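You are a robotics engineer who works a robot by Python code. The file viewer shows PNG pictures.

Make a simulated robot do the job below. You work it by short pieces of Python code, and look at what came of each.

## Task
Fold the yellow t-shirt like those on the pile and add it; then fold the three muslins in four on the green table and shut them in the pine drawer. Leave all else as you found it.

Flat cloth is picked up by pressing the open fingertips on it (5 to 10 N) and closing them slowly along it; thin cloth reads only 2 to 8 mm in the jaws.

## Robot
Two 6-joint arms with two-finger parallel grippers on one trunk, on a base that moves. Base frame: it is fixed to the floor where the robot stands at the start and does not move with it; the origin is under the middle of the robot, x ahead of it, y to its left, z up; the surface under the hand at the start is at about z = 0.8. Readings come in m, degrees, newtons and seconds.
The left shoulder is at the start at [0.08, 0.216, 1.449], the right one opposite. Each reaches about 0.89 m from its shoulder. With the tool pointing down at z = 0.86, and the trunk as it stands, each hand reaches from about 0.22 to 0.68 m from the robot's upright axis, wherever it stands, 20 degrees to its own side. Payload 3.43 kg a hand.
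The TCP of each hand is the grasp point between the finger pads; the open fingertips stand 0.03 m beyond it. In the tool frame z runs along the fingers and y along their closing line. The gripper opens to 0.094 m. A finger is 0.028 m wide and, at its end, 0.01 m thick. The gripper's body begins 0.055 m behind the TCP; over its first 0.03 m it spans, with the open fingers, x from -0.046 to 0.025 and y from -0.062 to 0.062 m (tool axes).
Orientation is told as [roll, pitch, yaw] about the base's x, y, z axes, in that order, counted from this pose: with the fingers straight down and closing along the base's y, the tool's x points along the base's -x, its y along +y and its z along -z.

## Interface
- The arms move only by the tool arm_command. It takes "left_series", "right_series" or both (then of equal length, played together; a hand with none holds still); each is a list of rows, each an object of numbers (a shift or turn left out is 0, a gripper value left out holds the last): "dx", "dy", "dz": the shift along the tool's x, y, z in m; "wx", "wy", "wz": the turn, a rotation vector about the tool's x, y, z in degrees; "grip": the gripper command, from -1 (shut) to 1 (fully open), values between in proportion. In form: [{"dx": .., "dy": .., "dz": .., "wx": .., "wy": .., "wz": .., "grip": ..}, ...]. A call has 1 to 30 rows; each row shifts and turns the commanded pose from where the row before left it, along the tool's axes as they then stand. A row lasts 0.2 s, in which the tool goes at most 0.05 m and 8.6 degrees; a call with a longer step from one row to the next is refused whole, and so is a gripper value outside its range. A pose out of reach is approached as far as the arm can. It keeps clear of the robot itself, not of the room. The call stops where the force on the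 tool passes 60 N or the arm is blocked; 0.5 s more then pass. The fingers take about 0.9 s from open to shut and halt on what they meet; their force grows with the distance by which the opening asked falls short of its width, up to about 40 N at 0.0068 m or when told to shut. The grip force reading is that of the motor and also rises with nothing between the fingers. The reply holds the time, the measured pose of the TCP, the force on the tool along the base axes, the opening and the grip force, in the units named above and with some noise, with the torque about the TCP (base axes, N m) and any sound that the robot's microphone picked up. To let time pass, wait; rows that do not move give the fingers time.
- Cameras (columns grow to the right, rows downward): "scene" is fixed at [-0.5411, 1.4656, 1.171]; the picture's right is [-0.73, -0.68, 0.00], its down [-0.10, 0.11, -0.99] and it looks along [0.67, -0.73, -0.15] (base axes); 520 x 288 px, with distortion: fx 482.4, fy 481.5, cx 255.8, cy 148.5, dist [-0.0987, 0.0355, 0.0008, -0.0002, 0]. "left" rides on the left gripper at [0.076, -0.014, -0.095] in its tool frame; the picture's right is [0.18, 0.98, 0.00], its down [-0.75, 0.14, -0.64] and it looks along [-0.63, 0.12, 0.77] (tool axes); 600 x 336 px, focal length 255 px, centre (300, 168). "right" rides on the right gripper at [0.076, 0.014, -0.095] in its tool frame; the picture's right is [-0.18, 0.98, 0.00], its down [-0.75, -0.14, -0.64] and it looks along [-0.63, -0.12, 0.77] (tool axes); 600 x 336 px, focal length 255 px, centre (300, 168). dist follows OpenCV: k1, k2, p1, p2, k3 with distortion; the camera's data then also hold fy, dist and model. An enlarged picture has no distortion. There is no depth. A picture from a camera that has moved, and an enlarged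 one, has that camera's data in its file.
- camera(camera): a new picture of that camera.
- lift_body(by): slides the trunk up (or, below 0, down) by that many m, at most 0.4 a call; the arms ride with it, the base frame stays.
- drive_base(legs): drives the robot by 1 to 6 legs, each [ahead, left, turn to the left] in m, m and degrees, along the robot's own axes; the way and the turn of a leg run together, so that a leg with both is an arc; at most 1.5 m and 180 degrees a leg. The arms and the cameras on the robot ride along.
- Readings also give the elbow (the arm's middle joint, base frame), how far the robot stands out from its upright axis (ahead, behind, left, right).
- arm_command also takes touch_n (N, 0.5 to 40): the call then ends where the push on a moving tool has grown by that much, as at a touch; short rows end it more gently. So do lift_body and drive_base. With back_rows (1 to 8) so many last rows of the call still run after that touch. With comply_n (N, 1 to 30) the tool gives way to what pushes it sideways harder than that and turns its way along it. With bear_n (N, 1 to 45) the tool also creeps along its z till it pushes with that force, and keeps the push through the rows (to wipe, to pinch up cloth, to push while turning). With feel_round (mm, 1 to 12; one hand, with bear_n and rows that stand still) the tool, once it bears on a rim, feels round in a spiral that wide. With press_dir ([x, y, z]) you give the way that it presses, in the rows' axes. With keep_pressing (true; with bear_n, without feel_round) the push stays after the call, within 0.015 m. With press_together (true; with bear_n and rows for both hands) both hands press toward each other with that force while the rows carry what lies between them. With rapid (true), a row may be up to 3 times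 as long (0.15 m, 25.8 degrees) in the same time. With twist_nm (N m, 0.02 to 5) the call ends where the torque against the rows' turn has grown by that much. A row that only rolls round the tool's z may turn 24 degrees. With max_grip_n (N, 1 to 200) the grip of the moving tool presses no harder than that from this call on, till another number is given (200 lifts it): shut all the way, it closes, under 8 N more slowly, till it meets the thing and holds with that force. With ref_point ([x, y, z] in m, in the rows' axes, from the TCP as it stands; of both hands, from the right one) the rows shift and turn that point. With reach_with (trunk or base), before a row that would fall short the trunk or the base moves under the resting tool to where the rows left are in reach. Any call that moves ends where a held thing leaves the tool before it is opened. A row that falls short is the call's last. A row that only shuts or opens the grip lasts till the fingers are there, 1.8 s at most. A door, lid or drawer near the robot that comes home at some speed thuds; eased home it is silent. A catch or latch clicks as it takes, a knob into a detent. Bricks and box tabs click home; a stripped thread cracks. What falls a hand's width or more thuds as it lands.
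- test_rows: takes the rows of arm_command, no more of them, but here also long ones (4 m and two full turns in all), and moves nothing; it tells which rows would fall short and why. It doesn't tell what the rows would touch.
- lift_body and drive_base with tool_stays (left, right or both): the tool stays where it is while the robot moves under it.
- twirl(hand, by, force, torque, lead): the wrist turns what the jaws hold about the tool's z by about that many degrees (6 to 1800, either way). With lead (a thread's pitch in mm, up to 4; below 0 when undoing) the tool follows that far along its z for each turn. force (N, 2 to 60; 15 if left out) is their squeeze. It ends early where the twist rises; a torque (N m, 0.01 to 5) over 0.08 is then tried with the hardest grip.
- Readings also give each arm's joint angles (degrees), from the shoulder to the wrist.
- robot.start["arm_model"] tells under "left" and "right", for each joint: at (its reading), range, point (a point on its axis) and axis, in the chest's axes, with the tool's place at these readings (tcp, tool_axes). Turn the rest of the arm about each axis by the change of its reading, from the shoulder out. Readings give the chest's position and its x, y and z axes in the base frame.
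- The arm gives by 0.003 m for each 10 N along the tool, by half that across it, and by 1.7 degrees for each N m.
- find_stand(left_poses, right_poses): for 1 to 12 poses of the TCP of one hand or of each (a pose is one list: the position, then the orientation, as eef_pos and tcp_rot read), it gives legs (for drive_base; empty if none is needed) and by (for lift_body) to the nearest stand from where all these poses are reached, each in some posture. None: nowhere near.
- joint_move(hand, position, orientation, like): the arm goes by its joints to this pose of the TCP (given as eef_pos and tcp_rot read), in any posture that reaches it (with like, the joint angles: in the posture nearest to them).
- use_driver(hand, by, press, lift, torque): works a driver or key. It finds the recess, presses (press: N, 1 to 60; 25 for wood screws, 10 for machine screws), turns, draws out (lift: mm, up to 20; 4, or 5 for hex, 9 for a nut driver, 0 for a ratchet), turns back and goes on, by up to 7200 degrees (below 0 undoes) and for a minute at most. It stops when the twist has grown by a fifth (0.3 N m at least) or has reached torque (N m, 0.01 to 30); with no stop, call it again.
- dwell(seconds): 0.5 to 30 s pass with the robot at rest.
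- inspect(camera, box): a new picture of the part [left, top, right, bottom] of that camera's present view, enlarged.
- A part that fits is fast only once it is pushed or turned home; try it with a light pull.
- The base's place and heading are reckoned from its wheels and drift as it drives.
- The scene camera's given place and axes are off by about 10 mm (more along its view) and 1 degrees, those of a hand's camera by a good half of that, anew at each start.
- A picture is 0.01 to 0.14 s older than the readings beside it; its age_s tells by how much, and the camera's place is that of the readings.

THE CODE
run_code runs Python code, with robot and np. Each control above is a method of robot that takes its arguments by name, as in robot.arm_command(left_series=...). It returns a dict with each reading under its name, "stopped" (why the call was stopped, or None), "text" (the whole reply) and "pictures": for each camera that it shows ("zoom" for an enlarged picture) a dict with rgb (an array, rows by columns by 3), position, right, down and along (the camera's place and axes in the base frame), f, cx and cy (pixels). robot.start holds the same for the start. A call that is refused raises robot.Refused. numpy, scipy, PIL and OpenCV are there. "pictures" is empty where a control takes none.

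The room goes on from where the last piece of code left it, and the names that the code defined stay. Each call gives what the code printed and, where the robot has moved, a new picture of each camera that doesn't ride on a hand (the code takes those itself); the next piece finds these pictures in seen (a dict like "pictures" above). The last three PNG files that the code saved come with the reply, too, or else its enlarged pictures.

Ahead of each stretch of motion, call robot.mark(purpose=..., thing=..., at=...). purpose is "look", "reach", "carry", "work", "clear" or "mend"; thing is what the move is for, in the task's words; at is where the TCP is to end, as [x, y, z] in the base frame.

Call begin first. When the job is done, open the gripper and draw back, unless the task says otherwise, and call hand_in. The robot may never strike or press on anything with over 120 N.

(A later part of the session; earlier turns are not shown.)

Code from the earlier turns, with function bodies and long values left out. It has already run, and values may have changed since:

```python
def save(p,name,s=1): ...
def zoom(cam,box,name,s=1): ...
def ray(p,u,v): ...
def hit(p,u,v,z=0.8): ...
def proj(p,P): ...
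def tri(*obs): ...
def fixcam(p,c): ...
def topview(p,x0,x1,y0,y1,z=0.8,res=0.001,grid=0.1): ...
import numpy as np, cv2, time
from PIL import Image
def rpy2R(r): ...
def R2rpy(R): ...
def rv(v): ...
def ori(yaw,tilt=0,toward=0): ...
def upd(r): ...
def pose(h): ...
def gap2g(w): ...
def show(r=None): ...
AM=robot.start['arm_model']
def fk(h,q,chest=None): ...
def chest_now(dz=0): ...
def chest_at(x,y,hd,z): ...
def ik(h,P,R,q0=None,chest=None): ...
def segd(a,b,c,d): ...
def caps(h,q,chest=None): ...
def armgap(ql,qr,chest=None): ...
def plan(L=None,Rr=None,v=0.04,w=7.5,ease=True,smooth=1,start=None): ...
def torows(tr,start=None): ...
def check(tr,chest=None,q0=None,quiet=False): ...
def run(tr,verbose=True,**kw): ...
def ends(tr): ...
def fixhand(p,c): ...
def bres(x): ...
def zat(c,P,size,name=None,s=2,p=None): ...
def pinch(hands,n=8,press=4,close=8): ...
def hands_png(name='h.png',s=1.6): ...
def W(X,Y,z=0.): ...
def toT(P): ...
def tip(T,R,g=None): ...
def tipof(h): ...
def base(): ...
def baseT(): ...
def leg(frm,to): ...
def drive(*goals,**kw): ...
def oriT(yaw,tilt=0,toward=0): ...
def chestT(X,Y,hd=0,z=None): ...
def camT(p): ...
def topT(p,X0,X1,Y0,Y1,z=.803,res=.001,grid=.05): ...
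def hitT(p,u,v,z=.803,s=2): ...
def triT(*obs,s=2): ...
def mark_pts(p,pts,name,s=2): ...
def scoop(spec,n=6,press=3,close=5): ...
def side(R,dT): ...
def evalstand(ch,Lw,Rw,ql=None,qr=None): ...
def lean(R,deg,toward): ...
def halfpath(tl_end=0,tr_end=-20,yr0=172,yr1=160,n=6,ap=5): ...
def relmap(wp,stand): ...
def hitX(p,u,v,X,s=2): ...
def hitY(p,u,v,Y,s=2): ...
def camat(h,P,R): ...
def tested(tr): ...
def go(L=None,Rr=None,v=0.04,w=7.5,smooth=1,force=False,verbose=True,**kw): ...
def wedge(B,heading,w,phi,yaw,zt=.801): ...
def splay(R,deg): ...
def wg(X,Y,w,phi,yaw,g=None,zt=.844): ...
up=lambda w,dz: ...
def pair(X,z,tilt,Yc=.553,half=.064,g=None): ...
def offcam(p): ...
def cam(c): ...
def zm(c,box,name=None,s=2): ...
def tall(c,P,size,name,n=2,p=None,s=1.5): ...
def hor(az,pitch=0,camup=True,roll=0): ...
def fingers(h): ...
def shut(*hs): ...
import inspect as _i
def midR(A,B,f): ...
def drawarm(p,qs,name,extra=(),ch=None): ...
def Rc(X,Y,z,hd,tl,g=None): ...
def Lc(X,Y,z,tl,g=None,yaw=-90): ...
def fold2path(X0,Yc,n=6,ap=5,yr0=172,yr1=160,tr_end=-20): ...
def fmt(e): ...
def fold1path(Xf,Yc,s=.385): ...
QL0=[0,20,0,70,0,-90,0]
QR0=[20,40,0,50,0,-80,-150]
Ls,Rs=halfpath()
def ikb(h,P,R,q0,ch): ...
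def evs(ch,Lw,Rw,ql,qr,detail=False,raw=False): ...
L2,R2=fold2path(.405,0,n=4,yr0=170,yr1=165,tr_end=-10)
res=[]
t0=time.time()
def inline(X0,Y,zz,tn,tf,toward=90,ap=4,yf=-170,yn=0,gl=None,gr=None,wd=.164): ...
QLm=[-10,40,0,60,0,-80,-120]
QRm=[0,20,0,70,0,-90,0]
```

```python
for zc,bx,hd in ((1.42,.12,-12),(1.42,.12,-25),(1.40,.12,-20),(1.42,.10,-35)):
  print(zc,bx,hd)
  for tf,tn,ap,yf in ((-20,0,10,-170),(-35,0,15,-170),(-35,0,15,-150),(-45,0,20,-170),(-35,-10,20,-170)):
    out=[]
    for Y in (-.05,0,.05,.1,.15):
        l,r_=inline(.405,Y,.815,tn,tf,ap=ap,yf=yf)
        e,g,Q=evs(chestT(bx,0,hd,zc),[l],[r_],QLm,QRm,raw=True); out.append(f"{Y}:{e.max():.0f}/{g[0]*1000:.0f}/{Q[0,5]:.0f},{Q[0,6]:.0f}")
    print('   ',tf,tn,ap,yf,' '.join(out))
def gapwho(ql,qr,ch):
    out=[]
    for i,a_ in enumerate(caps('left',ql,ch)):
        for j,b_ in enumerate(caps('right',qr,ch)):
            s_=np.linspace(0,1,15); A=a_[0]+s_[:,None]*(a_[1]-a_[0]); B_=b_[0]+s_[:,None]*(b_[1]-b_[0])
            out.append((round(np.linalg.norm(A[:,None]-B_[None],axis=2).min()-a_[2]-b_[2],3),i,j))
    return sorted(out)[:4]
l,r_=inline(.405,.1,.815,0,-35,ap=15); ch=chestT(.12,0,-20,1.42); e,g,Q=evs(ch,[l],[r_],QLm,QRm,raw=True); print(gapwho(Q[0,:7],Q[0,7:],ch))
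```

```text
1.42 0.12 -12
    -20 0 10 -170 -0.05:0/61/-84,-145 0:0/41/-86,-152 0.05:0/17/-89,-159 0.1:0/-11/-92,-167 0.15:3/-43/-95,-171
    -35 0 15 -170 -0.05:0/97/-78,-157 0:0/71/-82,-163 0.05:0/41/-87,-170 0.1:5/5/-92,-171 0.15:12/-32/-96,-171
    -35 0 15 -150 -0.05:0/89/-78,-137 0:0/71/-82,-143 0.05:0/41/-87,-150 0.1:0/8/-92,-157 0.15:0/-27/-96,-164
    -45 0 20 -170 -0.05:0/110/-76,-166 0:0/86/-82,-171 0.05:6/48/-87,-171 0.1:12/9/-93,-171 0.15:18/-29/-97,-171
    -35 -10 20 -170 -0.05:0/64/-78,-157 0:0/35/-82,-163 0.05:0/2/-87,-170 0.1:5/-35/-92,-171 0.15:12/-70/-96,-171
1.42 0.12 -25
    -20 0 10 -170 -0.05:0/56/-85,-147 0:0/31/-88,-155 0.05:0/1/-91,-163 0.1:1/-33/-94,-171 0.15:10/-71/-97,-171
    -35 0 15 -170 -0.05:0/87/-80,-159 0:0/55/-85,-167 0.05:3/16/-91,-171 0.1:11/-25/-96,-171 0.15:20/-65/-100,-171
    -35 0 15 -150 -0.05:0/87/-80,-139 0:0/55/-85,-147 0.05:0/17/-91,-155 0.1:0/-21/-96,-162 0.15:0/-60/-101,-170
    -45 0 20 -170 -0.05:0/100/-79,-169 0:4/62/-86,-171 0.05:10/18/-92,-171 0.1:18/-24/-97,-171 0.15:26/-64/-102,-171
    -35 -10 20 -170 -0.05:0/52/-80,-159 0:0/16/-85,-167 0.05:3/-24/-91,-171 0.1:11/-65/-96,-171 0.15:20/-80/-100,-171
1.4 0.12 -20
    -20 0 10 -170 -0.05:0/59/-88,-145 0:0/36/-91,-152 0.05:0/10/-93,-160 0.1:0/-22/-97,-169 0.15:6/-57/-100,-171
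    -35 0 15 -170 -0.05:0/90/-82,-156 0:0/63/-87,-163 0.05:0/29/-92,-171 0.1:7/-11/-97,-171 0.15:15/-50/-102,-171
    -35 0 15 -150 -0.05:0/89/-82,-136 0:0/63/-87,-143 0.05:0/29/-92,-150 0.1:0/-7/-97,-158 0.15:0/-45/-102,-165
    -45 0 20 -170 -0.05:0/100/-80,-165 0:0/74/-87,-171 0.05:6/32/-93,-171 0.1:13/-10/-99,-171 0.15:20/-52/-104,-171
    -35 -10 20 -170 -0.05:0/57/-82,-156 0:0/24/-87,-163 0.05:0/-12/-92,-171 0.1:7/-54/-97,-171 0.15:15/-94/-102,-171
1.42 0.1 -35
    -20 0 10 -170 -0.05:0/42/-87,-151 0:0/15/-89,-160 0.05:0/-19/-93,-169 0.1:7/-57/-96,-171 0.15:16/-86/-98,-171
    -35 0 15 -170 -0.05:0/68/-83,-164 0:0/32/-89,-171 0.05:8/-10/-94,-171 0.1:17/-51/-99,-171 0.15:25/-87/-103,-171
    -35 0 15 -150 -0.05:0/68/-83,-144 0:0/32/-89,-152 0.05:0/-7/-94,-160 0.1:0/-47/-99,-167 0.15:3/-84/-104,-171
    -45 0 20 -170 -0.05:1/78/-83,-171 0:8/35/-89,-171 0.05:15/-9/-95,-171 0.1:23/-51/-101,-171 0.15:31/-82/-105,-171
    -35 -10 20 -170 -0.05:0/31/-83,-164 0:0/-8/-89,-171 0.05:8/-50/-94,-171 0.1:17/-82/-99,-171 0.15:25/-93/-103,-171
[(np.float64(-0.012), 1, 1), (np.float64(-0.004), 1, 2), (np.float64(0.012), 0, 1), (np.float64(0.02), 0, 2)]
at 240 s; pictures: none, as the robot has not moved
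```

```python
Yc=-.14; Xf=.60; STF=(.12,-.11,-12)
def fold1path(Xf,Yc,s=.38):
    pts=[(Xf+.05,1.235,40,45,65),(Xf-.05,1.14,36,35,55),(Xf-.16,1.04,28,25,45),(Xf-.26,.95,14,15,35),(Xf-.15,.96,3,25,35),(Xf-.06,.90,-8,35,40),(Xf,.83,-15,45,45)]
    return [Lc(X,Yc+s/2,z_,a_) for X,z_,a_,h_,b_ in pts],[Rc(X,Yc-s/2,z_,h_,b_) for X,z_,a_,h_,b_ in pts]
L1,R1=fold1path(Xf,Yc)
for st in (STF,(.10,-.11,-12)):
    print(evs(chestT(*st,1.50),L1,R1,[0,20,0,100,0,-90,-90],[0,30,0,90,60,-80,-110],True))
Ls=relmap(L1[0],STF); Rs=relmap(R1[0],STF); print(toT(Ls[0]),toT(Rs[0]))
def corner(h,wp=None):
    P,R=pose(h) if wp is None else wp[:2]
    return P+R@CO[h]
CO={'left':np.array([.011,0,.012]),'right':np.array([.011,0,0])}
print('span now',np.linalg.norm(corner('left')-corner('right')))
tr=plan([Ls],[Rs],.03,7); check(tr); print(tested(tr))
print(np.round([np.linalg.norm(corner('left',l)-corner('right',r_)) for l,r_ in zip(tr['left'],tr['right'])],3))
```

```text
[[   0.       0.       0.296    2.       7.     143.      -7.    -110.     -85.       6.      11.     118.      54.     -87.    -134.   ]
 [   8.1      0.       0.287   -3.     -19.     146.      -9.     -93.     -78.       5.     -11.     129.      41.     -81.    -135.   ]
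 [   0.       0.       0.276  -13.     -42.     143.     -12.     -76.     -64.       4.     -32.     131.      31.     -65.    -136.   ]
 [   0.       0.       0.266  -33.     -49.     132.     -10.     -74.     -43.      -2.     -45.     124.      19.     -47.    -124.   ]
 [   0.       0.       0.27    -1.     -25.     125.      -1.     -98.     -77.      -2.     -27.     118.      22.     -63.    -130.   ]
 [   0.       0.       0.278    4.      -4.      97.       1.    -101.     -82.       0.     -11.      93.      34.     -57.    -150.   ]
 [   0.       3.7      0.284    6.      13.      62.       2.     -90.     -84.       1.       5.      62.      47.     -51.    -171.   ]]
e[8.1 3.7] gap0.266@3 elb[62. 62.] wr[-110.  -87.] roll[ 85. 171.]
[[   0.       0.       0.296    3.       9.     140.      -6.    -109.     -85.       5.      14.     114.      53.     -86.    -135.   ]
 [   0.       0.       0.29    -1.     -16.     146.      -8.     -94.     -80.       4.      -8.     127.      40.     -80.    -134.   ]
 [   0.       0.       0.276   -9.     -38.     142.     -10.     -78.     -69.       2.     -29.     129.      30.     -66.    -133.   ]
 [   0.       0.       0.266  -23.     -46.     132.      -8.     -74.     -53.      -4.     -42.     123.      17.     -49.    -120.   ]
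 [   0.       0.       0.27     0.     -21.     123.      -1.     -99.     -78.      -3.     -24.     116.      21.     -64.    -129.   ]
 [   0.       0.       0.278    5.      -1.      94.       1.    -101.     -82.      -1.      -8.      90.      34.     -57.    -149.   ]
 [   0.       4.1      0.284    6.      17.      57.       2.     -89.     -84.       0.       9.      57.      47.     -50.    -171.   ]]
e[0.  4.1] gap0.266@3 elb[57. 57.] wr[-109.  -86.] roll[ 85. 171.]
[0.3782 0.1377 1.2442] [ 0.4489 -0.2165  1.235 ]
span now 0.37676466669089126
left rows 14 bad [] err [0. 0.] qmin [   0.    3.    0.   86.   -7. -110.  -85.] qmax [  4.   8.   0. 143.  72. -62. -66.] step 9.0 lowest link 1.067
right rows 14 bad [] err [0. 0.] qmin [   1.   11.    0.   92.   54. -105. -134.] qmax [   6.   46.    0.  118.   76.  -87. -132.] step 3.0 lowest link 1.097
arm gap 0.206 at 5
every row is in reach
[0.354 0.334 0.317 0.304 0.294 0.29  0.29  0.295 0.304 0.318 0.336 0.357 0.374 0.38 ]
at 240 s; pictures: scene
```

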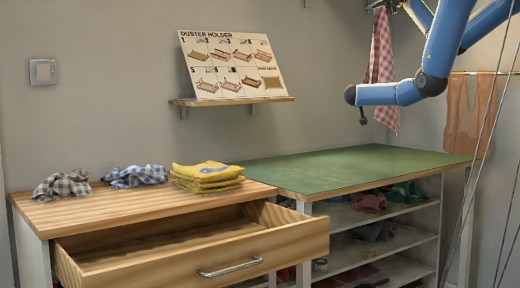

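```python
Yc=-.16; Xf=.60; STF=(.11,-.13,-12)
Ls=relmap(Lc(.68,Yc+.19,1.235,42),STF); Rs=relmap(Rc(.68,Yc-.19,1.235,45,65),STF)
def midwp(h,wp,f,dz=0,fr=None):
    P,R=pose(h); return (P+(wp[0]-P)*f+[0,0,dz],midR(R,wp[1],f if fr is None else fr),None)
Lw=[midwp('left',Ls,.5,.025),Ls]; Rw=[midwp('right',Rs,.5,.035),Rs]
tr=plan(Lw,Rw,.025,6); print(np.round([np.linalg.norm(corner('left',l)-corner('right',r_)) for l,r_ in zip(tr['left'],tr['right'])],3))
robot.mark(purpose='work',thing='pink muslin',at=[float(x) for x in Ls[0]])
r=go(Lw,Rw,v=.025,w=6)
a,b=hands_png()
z=tall('scene',W(.47,-.04,1.05),.5,'t.png')
```

```text
[0.358 0.342 0.327 0.315 0.306 0.299 0.296 0.295 0.298 0.304 0.313 0.326 0.342 0.36  0.375 0.38 ]
left rows 16 bad [] err [0. 0.] qmin [   0.    6.    0.   84.   -6. -105.  -85.] qmax [  5.  10.   0. 137.  73. -62. -65.] step 8.0 lowest link 1.067
right rows 16 bad [] err [0. 0.] qmin [   1.   16.    0.   91.   53. -105. -135.] qmax [   4.   47.    0.  110.   76.  -84. -130.] step 3.0 lowest link 1.109
arm gap 0.21 at 6
left [0.4321 0.081  1.2434] [42.2, 0.1, -87.3] F [-1.8, -2.7, -0.8] gap 0.002 35.3 q [3.1, 9.8, 0.0, 137.0, -6.4, -104.9, -84.9]
right [ 0.4512 -0.281   1.2356] [-65.0, 0.1, 137.7] F [-0.5, 2.2, -0.8] gap 0.0059 40.0 q [4.5, 16.4, 0.0, 110.0, 53.2, -84.5, -135.5]
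t 243.0 base [-0.1204, -0.0936, -9.4] chest [-0.1207, -0.0917, 1.5009] out [0.62, 0.36, 0.36, 0.37]
  > left joints allow a turn about the tool's z of: [80.0, -250.0]
  > right joints allow a turn about the tool's z of: [300.0, -30.0]
  > stops so far: 1
wall 16.4
at 245 s; pictures: scene, h.png, t.png
```

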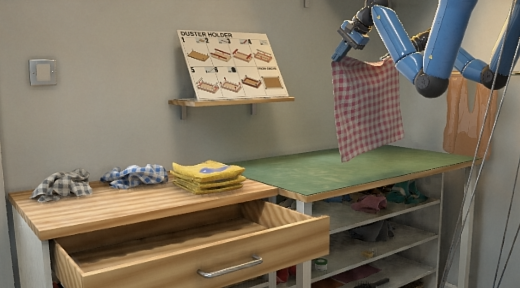

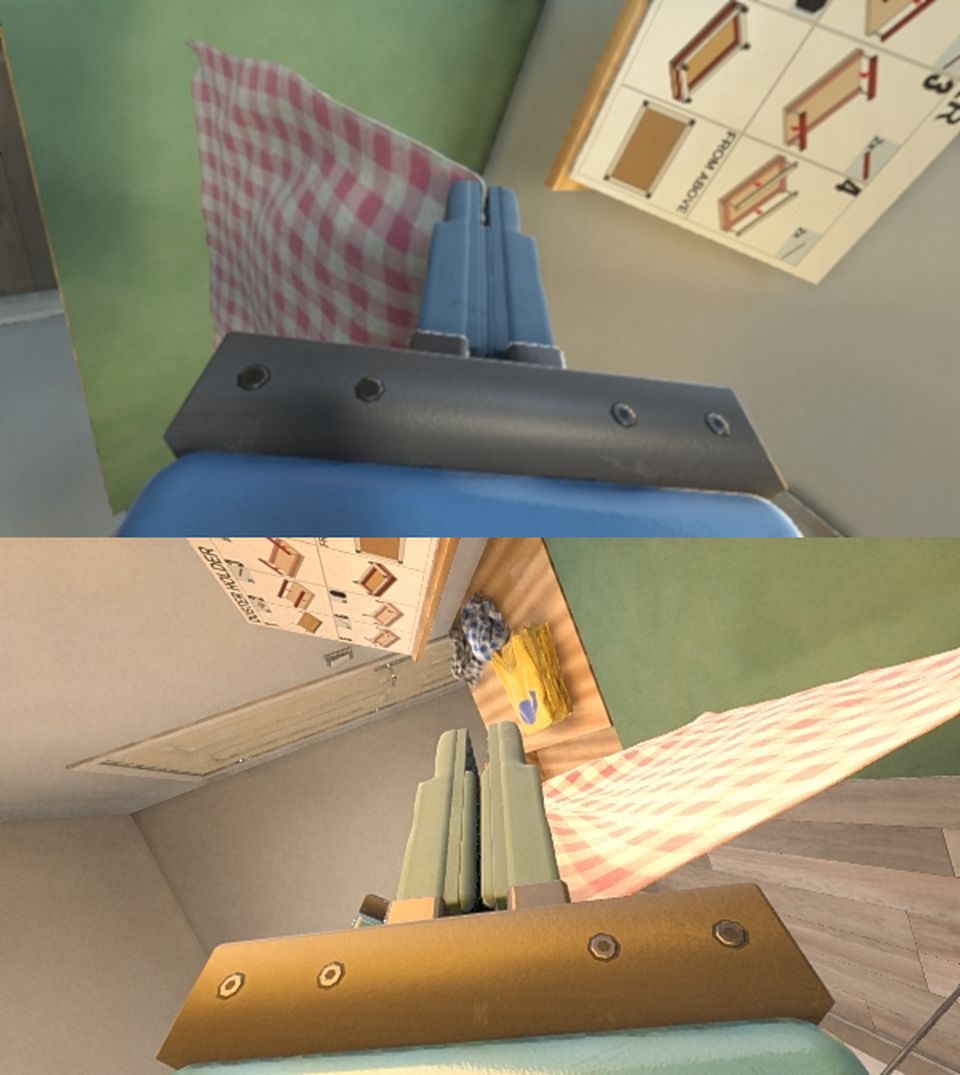

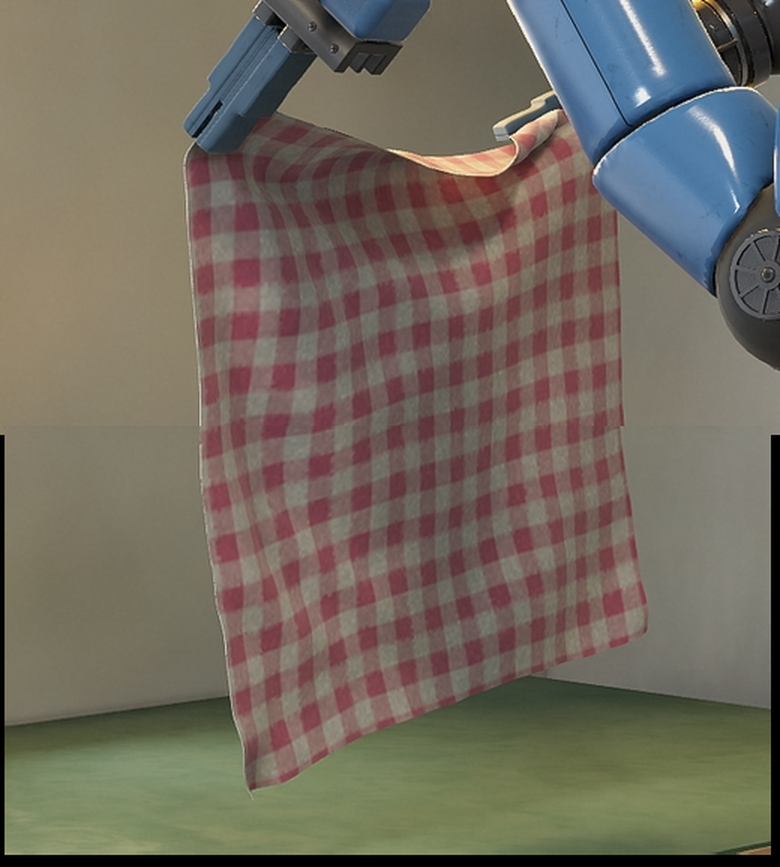

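```python
C_,e=triT((z,250*2/1.5,795*2/1.5),(a,188*2/1.6,42*2/1.6)); print('left bottom',C_,e,'left corner',toT(corner('left')),'right',toT(corner('right')))
for X in (.42,.45,.48): print(hitX(z,647*2/1.5,632*2/1.5,X))
STF=(.11,-.13,-12)
robot.mark(purpose='carry',thing='pink muslin',at=[float(x) for x in Lc(.68,Yc+.19,1.235,42)[0]])
r=drive(STF); print(r['stopped'])
print(toT(corner('left')),toT(corner('right')))
z=tall('scene',W(.68,-.16,1.03),.5,'t.png')
```

```text
left bottom [0.4374 0.1085 0.8527] [0.0013 0.0013] left corner [0.4206 0.1578 1.2345] right [ 0.4977 -0.2156  1.2356]
[ 0.42   -0.2296  0.9186]
[ 0.45   -0.2705  0.9122]
[ 0.48   -0.3115  0.9057]
left [ 0.6713 -0.0816  1.243 ] [42.1, 0.0, -98.3] F [-2.0, -0.1, -0.9] gap 0.002 35.4 q [3.1, 9.8, 0.0, 137.0, -6.4, -104.9, -84.8]
right [ 0.6198 -0.44    1.2347] [-64.9, 0.0, 126.6] F [0.4, 2.1, -1.1] gap 0.0059 39.7 q [4.5, 16.4, 0.0, 110.0, 53.2, -84.5, -135.4]
t 248.0 base [0.0914, -0.1451, -20.5] chest [0.0954, -0.1446, 1.5009] out [0.63, 0.39, 0.38, 0.35]
  > stops so far: 1
baseT [  0.1123  -0.1296 -11.8   ]
None
[0.6839 0.0319 1.2341] [ 0.687  -0.3489  1.2347]
at 249 s; pictures: scene, t.png
```

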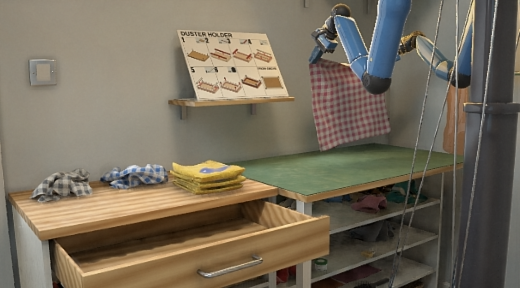

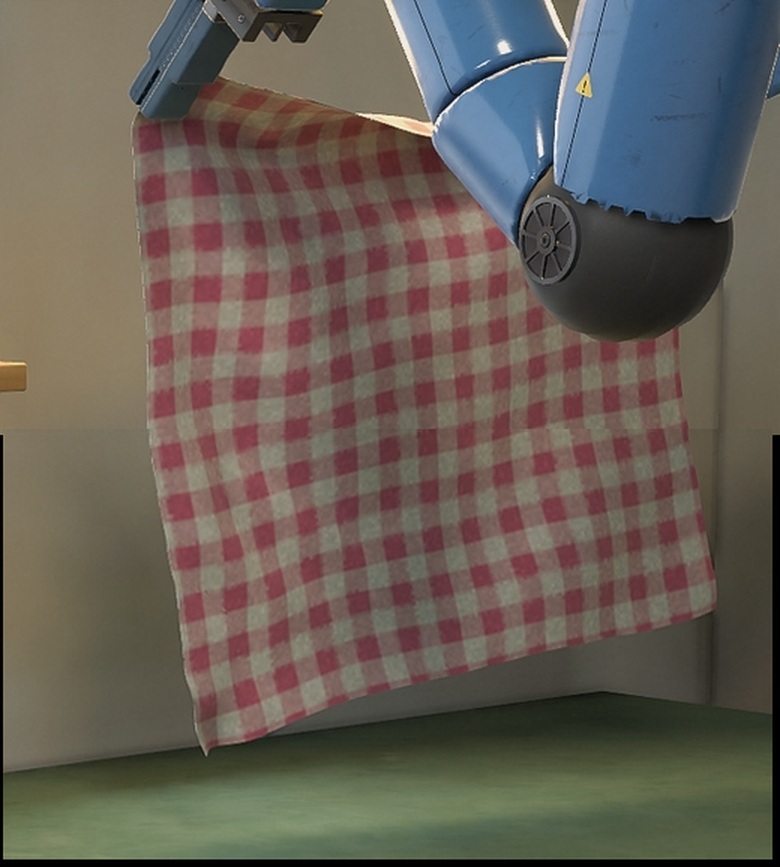

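```python
pts=[(.655,1.198,40,42,60),(.52,1.148,32,35,52),(.43,1.07,18,25,42),(.345,.95,12,20,36)]
Lw=[Lc(X,Yc+.19,z_,a_) for X,z_,a_,h_,b_ in pts]; Rw=[Rc(X,Yc-.188,z_-.05,h_,b_) for X,z_,a_,h_,b_ in pts]
robot.mark(purpose='work',thing='pink muslin',at=[float(x) for x in Lw[-1][0]])
r=go(Lw,Rw,v=.028,w=6)
a,b=hands_png()
z=zat('scene',W(.5,-.16,.85),.6,'z.png')
```

```text
left rows 19 bad [6, 7, 8, 9, 10, 11, 12] err [22.3  3.4] qmin [ -26.  -46.    0.  132.  -11. -104.  -85.] qmax [  3.   8.   0. 146.  -6. -76. -51.] step 5.0 lowest link 1.027
right rows 19 bad [] err [0. 0.] qmin [   3.  -41.    0.  110.   28.  -83. -143.] qmax [   6.   13.    0.  129.   52.  -45. -136.] step 4.0 lowest link 0.947
arm gap 0.271 at 18
left hand would fall short: row 7, 8, 9 (row 7: joint 3 at its end (1 is at the shoulder); short by 0.022 m and 1.0 degrees; another posture of the arm reaches the last pose; with reach_with the robot looks for a place from which the rows are in reach)
Traceback (most recent call last):
  File "code105", line 4, in <module>
    r=go(Lw,Rw,v=.028,w=6)
  File "code44", line 12, in go
    raise Exception('plan not reachable')
Exception: plan not reachable
at 250 s; pictures: scene
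```

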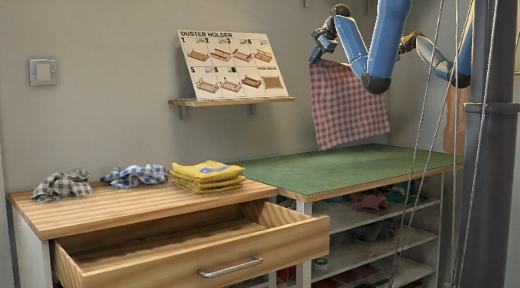

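```python
pts=[(.655,1.198,34,42,60),(.525,1.148,14,35,52),(.435,1.07,6,25,42),(.345,.95,6,20,36)]
Lw=[Lc(X,Yc+.19,z_,a_) for X,z_,a_,h_,b_ in pts]; Rw=[Rc(X,Yc-.188,z_-.05,h_,b_) for X,z_,a_,h_,b_ in pts]
robot.mark(purpose='work',thing='pink muslin',at=[float(x) for x in Lw[-1][0]])
r=go(Lw,Rw,v=.028,w=6)
a,b=hands_png()
z=zat('scene',W(.5,-.16,.85),.6,'z.png')
```

```text
left rows 19 bad [4, 5, 6, 7, 8, 9, 10, 11] err [11.2  6.3] qmin [ -17.  -43.    0.  132.   -6. -114.  -85.] qmax [  3.   9.   0. 146.  -2. -83. -60.] step 6.0 lowest link 1.029
right rows 19 bad [] err [0. 0.] qmin [   3.  -41.    0.  110.   28.  -83. -143.] qmax [   6.   13.    0.  129.   52.  -45. -135.] step 4.0 lowest link 0.947
arm gap 0.271 at 18
left hand would fall short: row 6, 7, 8 (row 6: joint 5 at its end (1 is at the shoulder); short by 0.027 m and 4.0 degrees; another posture of the arm reaches the last pose; with reach_with the robot looks for a place from which the rows are in reach)
Traceback (most recent call last):
  File "code106", line 4, in <module>
    r=go(Lw,Rw,v=.028,w=6)
  File "code44", line 12, in go
    raise Exception('plan not reachable')
Exception: plan not reachable
at 250 s; pictures: scene
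```

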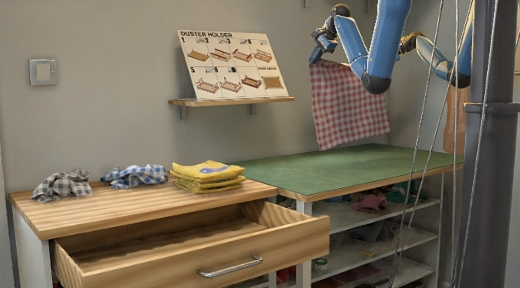

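```python
def Lc(X,Y,z,tl,g=None,yaw=-90,sp=0):
    R=splay(oriT(yaw,tl,0),sp); return (W(X,Y,z)-.011*R[:,0]-.012*R[:,2],R,g)
for X,z_ in [(.655,1.198),(.59,1.17),(.54,1.14),(.49,1.10),(.435,1.055),(.345,.95)]:
    out=[]
    for sp in (0,-20,-35):
        best=None
        for tl in range(0,50,5):
            w_=Lc(X,Yc+.19,z_,tl,sp=sp); q,e1,e2=ik('left',w_[0],w_[1],[0,-10,0,135,0,-100,-80])
            m=min(147-q[3],115+q[5])-max(e1,e2)
            if best is None or m>best[0]: best=(round(m,1),tl)
        out.append((sp,)+best)
    print(X,z_,out)
```

```text
0.655 1.198 [(0, np.float64(8.4), 40), (-20, np.float64(9.6), 40), (-35, np.float64(14.4), 45)]
0.59 1.17 [(0, np.float64(3.4), 30), (-20, np.float64(4.4), 30), (-35, np.float64(8.9), 35)]
0.54 1.14 [(0, np.float64(0.5), 25), (-20, np.float64(1.6), 25), (-35, np.float64(6.3), 30)]
0.49 1.1 [(0, np.float64(1.8), 15), (-20, np.float64(2.8), 15), (-35, np.float64(7.4), 45)]
0.435 1.055 [(0, np.float64(5.9), 45), (-20, np.float64(6.9), 45), (-35, np.float64(12.2), 45)]
0.345 0.95 [(0, np.float64(20.9), 35), (-20, np.float64(27.2), 45), (-35, np.float64(11.7), 15)]
at 250 s; pictures: none, as the robot has not moved
```

```python
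pts=[(.655,1.198,39,-8,42,60),(.59,1.168,32,-16,39,56),(.535,1.135,26,-22,35,52),(.485,1.093,18,-22,30,47),(.43,1.045,13,-15,25,42),(.345,.95,10,-4,20,36)]
Lw=[Lc(X,Yc+.19,z_,a_,sp=s_) for X,z_,a_,s_,h_,b_ in pts]; Rw=[Rc(X,Yc-.188,z_-.05,h_,b_) for X,z_,a_,s_,h_,b_ in pts]
robot.mark(purpose='work',thing='pink muslin',at=[float(x) for x in Lw[-1][0]])
r=go(Lw,Rw,v=.028,w=6)
a,b=hands_png()
z=zat('scene',W(.5,-.16,.85),.6,'z.png')
```

```text
left rows 19 bad [] err [0. 0.] qmin [ -13.  -47.    0.  132.   -3. -107.  -93.] qmax [ 22.   8.   0. 145.  27. -75. -65.] step 7.0 lowest link 1.029
right rows 19 bad [] err [0. 0.] qmin [   3.  -41.    0.  110.   29.  -83. -143.] qmax [   5.   13.    0.  125.   52.  -45. -137.] step 4.0 lowest link 0.947
arm gap 0.266 at 12
left hand would fall short: row 12, 13, 14, 15, 16, 17, 18, 19 (row 12: the arm would meet the robot's body; short by 0.019 m and 2.0 degrees; another posture of the arm reaches the last pose; with reach_with the robot looks for a place from which the rows are in reach)
Traceback (most recent call last):
  File "code108", line 4, in <module>
    r=go(Lw,Rw,v=.028,w=6)
  File "code44", line 12, in go
    raise Exception('plan not reachable')
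Exception: plan not reachable
at 250 s; pictures: scene
```

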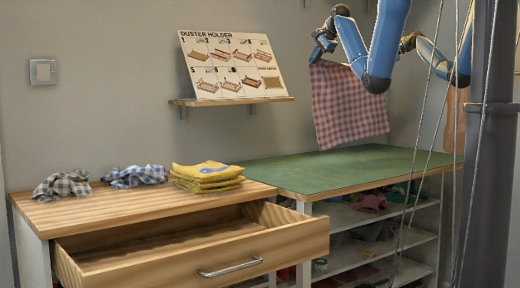

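```python
def mk(pts): return [Lc(X,Yc+.19,z_,a_,sp=s_) for X,z_,a_,s_,h_,b_ in pts],[Rc(X,Yc-.188,z_-.05,h_,b_) for X,z_,a_,s_,h_,b_ in pts]
cands=[[(.655,1.198,39,-5,42,60),(.595,1.168,32,-10,39,56),(.545,1.13,25,-10,35,52),(.495,1.085,16,-5,30,47),(.44,1.03,6,0,25,42),(.365,.95,0,5,20,36)],
[(.655,1.198,39,-5,42,60),(.595,1.168,32,-10,39,56),(.545,1.13,25,-10,35,52),(.495,1.085,16,-5,30,47),(.44,1.03,6,0,25,42),(.385,.95,0,5,20,36)]]
for c in cands:
    Lw,Rw=mk(c); tr=plan(Lw,Rw,.028,6); check(tr); print(tested(tr))
```

```text
left rows 18 bad [] err [0. 0.] qmin [ -16.  -35.    0.  128.   -4. -107.  -85.] qmax [  9.   8.   0. 145.   9. -96. -63.] step 4.0 lowest link 1.029
right rows 18 bad [] err [0. 0.] qmin [   1.  -38.    0.  110.   27.  -83. -140.] qmax [   5.   13.    0.  123.   52.  -45. -137.] step 4.0 lowest link 0.947
arm gap 0.263 at 17
every row is in reach
left rows 18 bad [] err [0. 0.] qmin [ -12.  -32.    0.  127.   -5. -107.  -85.] qmax [ 10.   8.   0. 145.   9. -97. -66.] step 3.0 lowest link 1.029
right rows 18 bad [] err [0. 0.] qmin [  -1.  -35.    0.  110.   25.  -83. -140.] qmax [   5.   13.    0.  123.   52.  -46. -134.] step 4.0 lowest link 0.947
arm gap 0.263 at 17
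every row is in reach
at 250 s; pictures: scene
```

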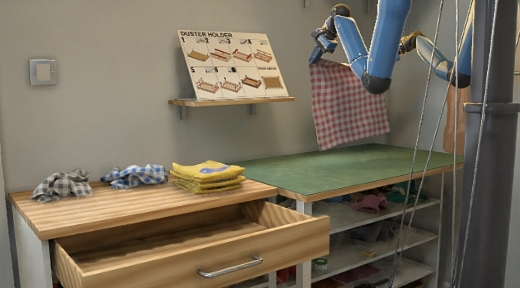

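```python
Lw,Rw=mk(cands[0])
robot.mark(purpose='work',thing='pink muslin',at=[float(x) for x in Lw[-1][0]])
r=go(Lw,Rw,v=.028,w=6)
a,b=hands_png()
z=zat('scene',W(.5,-.16,.85),.6,'z.png')
```

```text
left rows 18 bad [] err [0. 0.] qmin [ -16.  -35.    0.  128.   -4. -107.  -85.] qmax [  9.   8.   0. 145.   9. -96. -63.] step 4.0 lowest link 1.029
right rows 18 bad [] err [0. 0.] qmin [   1.  -38.    0.  110.   27.  -83. -140.] qmax [   5.   13.    0.  123.   52.  -45. -137.] step 4.0 lowest link 0.947
arm gap 0.263 at 17
left [ 0.3629 -0.0368  0.9609] [0.0, 5.2, -98.9] F [-1.0, -0.3, 0.7] gap 0.002 35.3 q [-15.8, -34.7, 0.0, 128.3, -4.6, -96.1, -62.9]
right [ 0.3049 -0.3881  0.9003] [-36.0, 0.0, 101.3] F [1.7, 1.3, -1.5] gap 0.0059 40.3 q [1.4, -37.8, 0.0, 111.3, 26.9, -45.4, -137.6]
t 254.3 base [0.0913, -0.145, -20.5] chest [0.0941, -0.144, 1.5009] out [0.31, 0.39, 0.38, 0.35]
  > left joints allow a turn about the tool's z of: [110.0, -230.0]
  > right joints allow a turn about the tool's z of: [310.0, -30.0]
  > stops so far: 1
wall 16.9
at 254 s; pictures: scene, h.png, z.png
```

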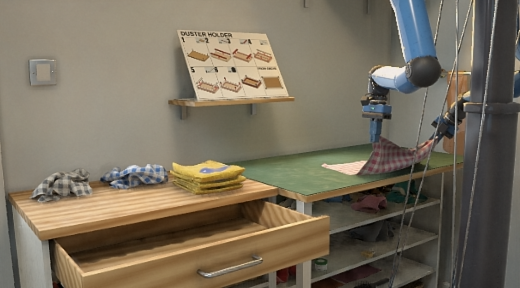

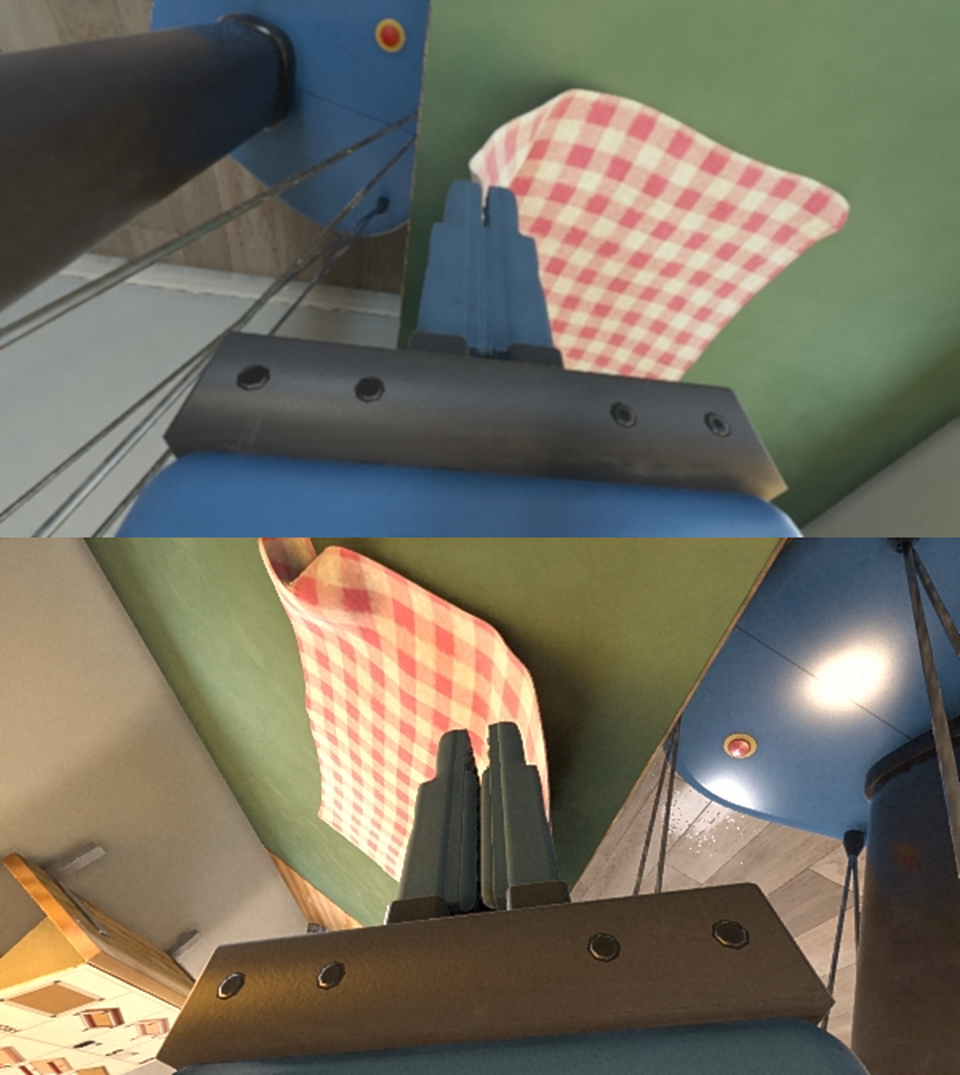

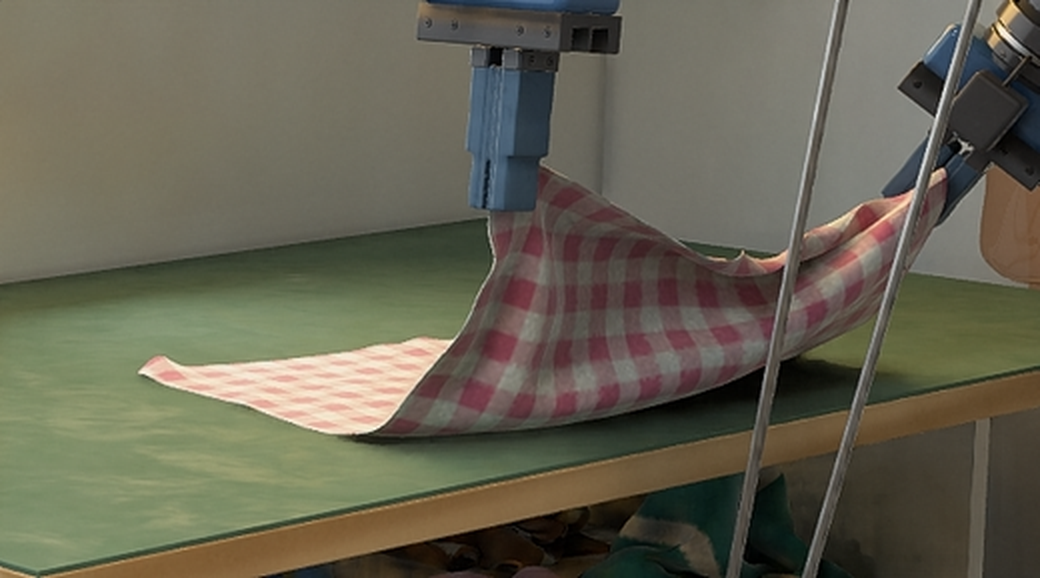

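```python
ta=topT(a,.3,.75,-.45,.15,.802,.001); tb=topT(b,.3,.75,-.45,.15,.802,.001)
Image.fromarray(np.vstack([np.asarray(ta),np.asarray(tb)])).save('top.png')
zl=zm('left',[450,80,570,180],'zl.png'); zr=zm('right',[120,0,280,90],'zr.png')
```

```text
at 254 s; pictures: top.png, zl.png, zr.png
```

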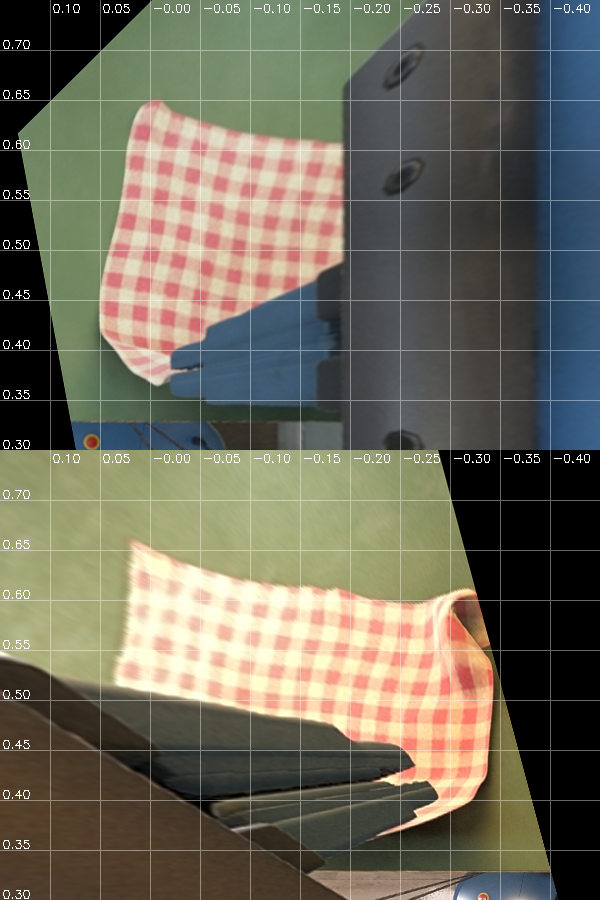

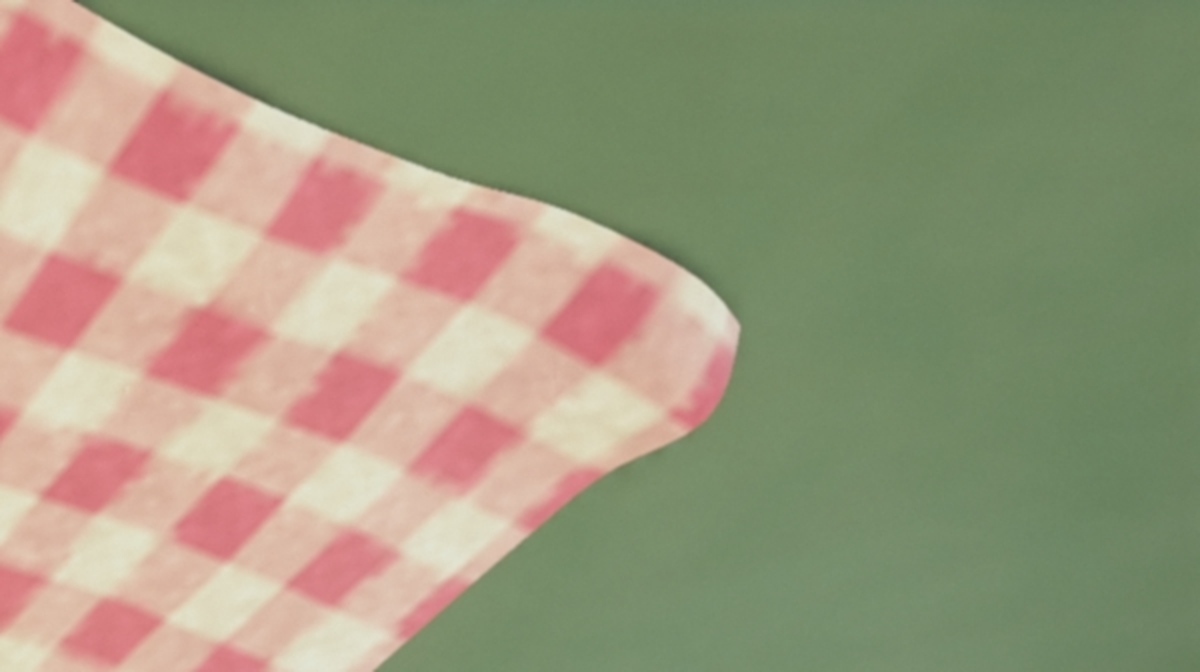

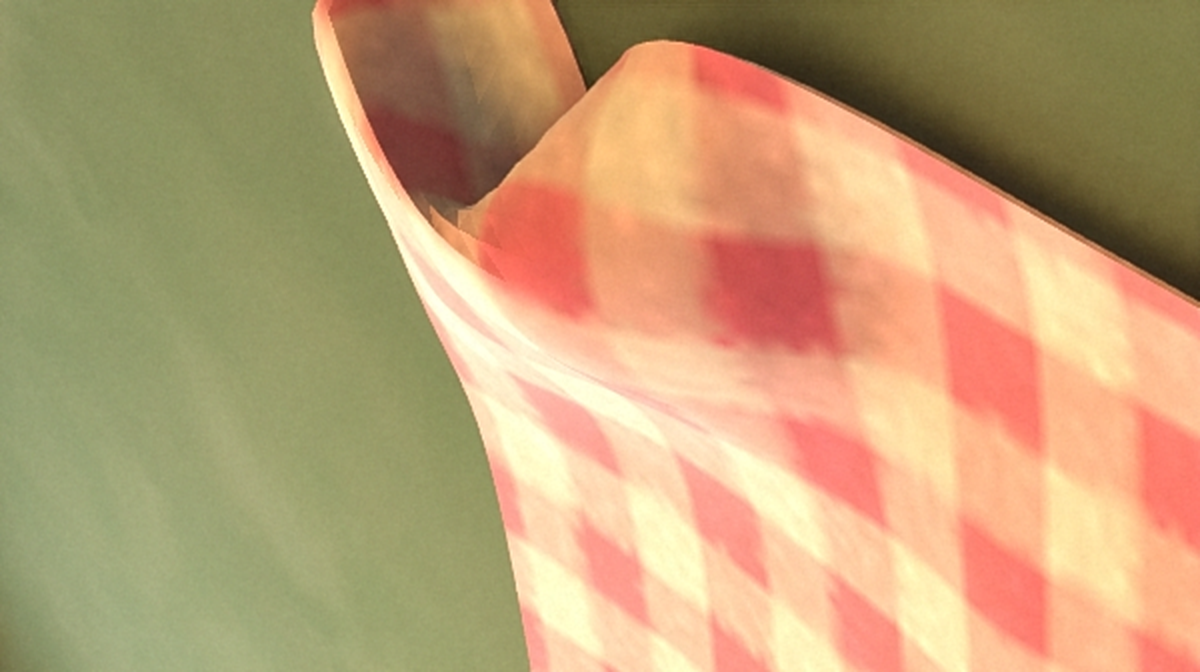

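```python
Yc=-.20
for X,z_ in [(.56,1.15),(.52,1.13),(.50,1.12),(.45,1.08),(.41,1.04),(.345,.95)]:
    out=[]
    for sp in (0,15,25):
        best=None
        for tl in range(-5,40,5):
            w_=Lc(X,Yc+.19,z_,tl,sp=sp); q,e1,e2=ik('left',w_[0],w_[1],[0,-10,0,135,0,-100,-80])
            m=min(147-q[3],115+q[5])-max(e1,e2)
            if best is None or m>best[0]: best=(float(round(m,1)),tl,q[[0,1]].round().tolist())
        out.append((sp,)+best)
    print(X,z_,out)
def mk(pts,dX=.03,dz=-.04): return [Lc(X,Yc+.19,z_,a_,sp=s_) for X,z_,a_,s_,h_,b_ in pts],[Rc(X+dX,Yc-.188,z_+dz,h_,b_) for X,z_,a_,s_,h_,b_ in pts]
upp=[(.50,1.08,16,0,25,42),(.64,1.19,32,0,35,52),(.76,1.235,38,0,42,60)]
dwn=[(.74,1.205,36,3,42,58),(.63,1.168,32,10,39,56),(.52,1.13,24,18,35,52),(.45,1.07,14,15,30,47),(.36,.95,3,5,20,36)]
Lw,Rw=mk(upp+dwn); tr=plan(Lw,Rw,.03,6); check(tr); print(tested(tr))
```

```text
0.56 1.15 [(0, 2.9, 30, [-10.0, -9.0]), (15, 7.7, 35, [-23.0, -8.0]), (25, 3.5, 35, [-28.0, -5.0])]
0.52 1.13 [(0, 1.0, 25, [-13.0, -14.0]), (15, 5.5, 35, [-29.0, -15.0]), (25, 3.2, 35, [-34.0, -11.0])]
0.5 1.12 [(0, 1.0, 20, [-13.0, -14.0]), (15, 5.0, 30, [-30.0, -16.0]), (25, 2.8, 35, [-38.0, -14.0])]
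0.45 1.08 [(0, 1.8, 15, [-17.0, -23.0]), (15, 6.9, 35, [-45.0, -28.0]), (25, 2.7, 35, [-48.0, -22.0])]
0.41 1.04 [(0, 6.1, 35, [-49.0, -43.0]), (15, 11.6, 35, [-57.0, -33.0]), (25, 2.0, 35, [-59.0, -27.0])]
0.345 0.95 [(0, 22.4, 35, [-89.0, -43.0]), (15, 14.9, 20, [-64.0, -34.0]), (25, 4.4, 20, [-65.0, -28.0])]
left rows 36 bad [25, 26, 27, 28, 29] err [4.4 2.7] qmin [ -32.  -33.    0.  120.  -31. -114.  -81.] qmax [ -2.  20.   0. 140.  -5. -96. -47.] step 5.0 lowest link 1.028
right rows 36 bad [] err [0. 0.] qmin [   3.  -36.    0.   85.   27.  -83. -150.] qmax [  15.   28.    0.  122.   48.  -50. -133.] step 6.0 lowest link 0.957
arm gap 0.259 at 30
left hand would fall short: row 13, 14, 15 (row 13: joint 5 at its end (1 is at the shoulder); short by 0.006 m and 1.0 degrees; another posture of the arm reaches the last pose; with reach_with the robot looks for a place from which the rows are in reach)
at 254 s; pictures: scene
```

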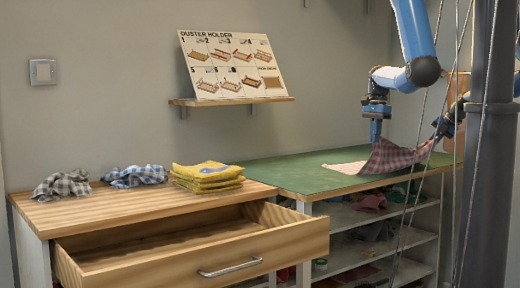

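```python
upp=[(.48,1.07,20,8,25,42),(.62,1.19,36,8,35,52),(.745,1.24,40,3,42,60)]
dwn=[(.725,1.205,38,5,42,58),(.62,1.168,36,12,39,56),(.51,1.128,34,15,35,52),(.44,1.07,32,15,30,47),(.395,1.02,26,13,25,42),(.352,.95,14,8,20,36)]
Lw,Rw=mk(upp+dwn); tr=plan(Lw,Rw,.03,6); ok,_=check(tr); t=tested(tr); print(t)
if ok and 'short' not in t:
    Lw,Rw=mk(upp)
    robot.mark(purpose='mend',thing='pink muslin',at=[float(x) for x in Lw[-1][0]])
    r=go(Lw,Rw,v=.032,w=6)
    a,b=hands_png()
    z=tall('scene',W(.74,-.2,1.03),.5,'t.png')
```

```text
left rows 36 bad [] err [0. 0.] qmin [ -52.  -36.    0.  123.  -36. -109.  -81.] qmax [ -4.  18.   0. 142.  -6. -92. -27.] step 6.0 lowest link 1.024
right rows 36 bad [] err [0. 0.] qmin [   3.  -36.    0.   89.   27.  -84. -152.] qmax [  17.   26.    0.  123.   48.  -50. -134.] step 6.0 lowest link 0.957
arm gap 0.233 at 31
right hand would fall short: row 17, 18 (row 17: the arm would meet the robot's body; short by 0.028 m and 3.0 degrees; no clear posture reaches the last pose from here; it does with the base -0.1 m ahead and 0.0 to the left; it does with the tool turned by [-6.0, -12.0, -6.0] degrees about the base axes; with reach_with the robot looks for a place from which the rows are in reach)
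at 254 s; pictures: scene
```

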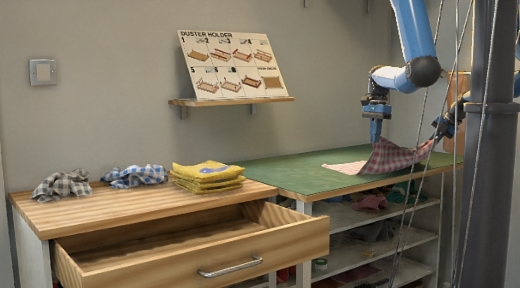

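```python
Yc=-.19
dwn=[(.725,1.205,38,5,42,58),(.62,1.168,36,12,36,52),(.51,1.128,34,15,28,42),(.44,1.07,32,15,20,33),(.395,1.02,26,13,16,27),(.355,.95,14,8,14,22)]
Lw,Rw=mk(upp+dwn); tr=plan(Lw,Rw,.03,6); ok,_=check(tr); t=tested(tr); print(t)
if ok and 'short' not in t:
    Lw,Rw=mk(upp)
    robot.mark(purpose='mend',thing='pink muslin',at=[float(x) for x in Lw[-1][0]])
    r=go(Lw,Rw,v=.032,w=6)
    a,b=hands_png()
    z=tall('scene',W(.74,-.2,1.03),.5,'t.png')
```

```text
left rows 35 bad [] err [0. 0.] qmin [ -49.  -38.    0.  124.  -35. -108.  -82.] qmax [ -3.  18.   0. 143.  -6. -90. -30.] step 6.0 lowest link 1.024
right rows 35 bad [] err [0. 0.] qmin [  -1.  -36.    0.   90.   10.  -83. -141.] qmax [   5.   26.    0.  127.   47.  -50. -118.] step 6.0 lowest link 0.966
arm gap 0.226 at 30
every row is in reach
left rows 18 bad [] err [0. 0.] qmin [ -20.  -33.    0.  123.  -21. -108.  -82.] qmax [ -2.  20.   0. 141.  -6. -98. -62.] step 4.0 lowest link 1.046
right rows 18 bad [] err [0. 0.] qmin [   2.  -36.    0.   88.   27.  -83. -141.] qmax [   5.   28.    0.  121.   48.  -50. -132.] step 6.0 lowest link 0.966
arm gap 0.263 at 2
left [ 0.7282 -0.121   1.2499] [39.9, 2.1, -96.6] F [-2.9, 0.4, -1.7] gap 0.002 35.4 q [-1.3, 20.4, 0.0, 123.1, -11.7, -104.6, -82.4]
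right [ 0.7028 -0.4809  1.2004] [-59.9, 0.2, 123.2] F [0.4, 1.8, -1.8] gap 0.0059 40.1 q [3.3, 27.9, 0.0, 88.0, 47.8, -78.2, -140.6]
t 258.5 base [0.0913, -0.145, -20.5] chest [0.0939, -0.1439, 1.5009] out [0.72, 0.39, 0.38, 0.35]
  > left joints allow a turn about the tool's z of: [90.0, -250.0]
  > right joints allow a turn about the tool's z of: [310.0, -30.0]
  > stops so far: 1
wall 13.5
at 261 s; pictures: scene, h.png, t.png
```

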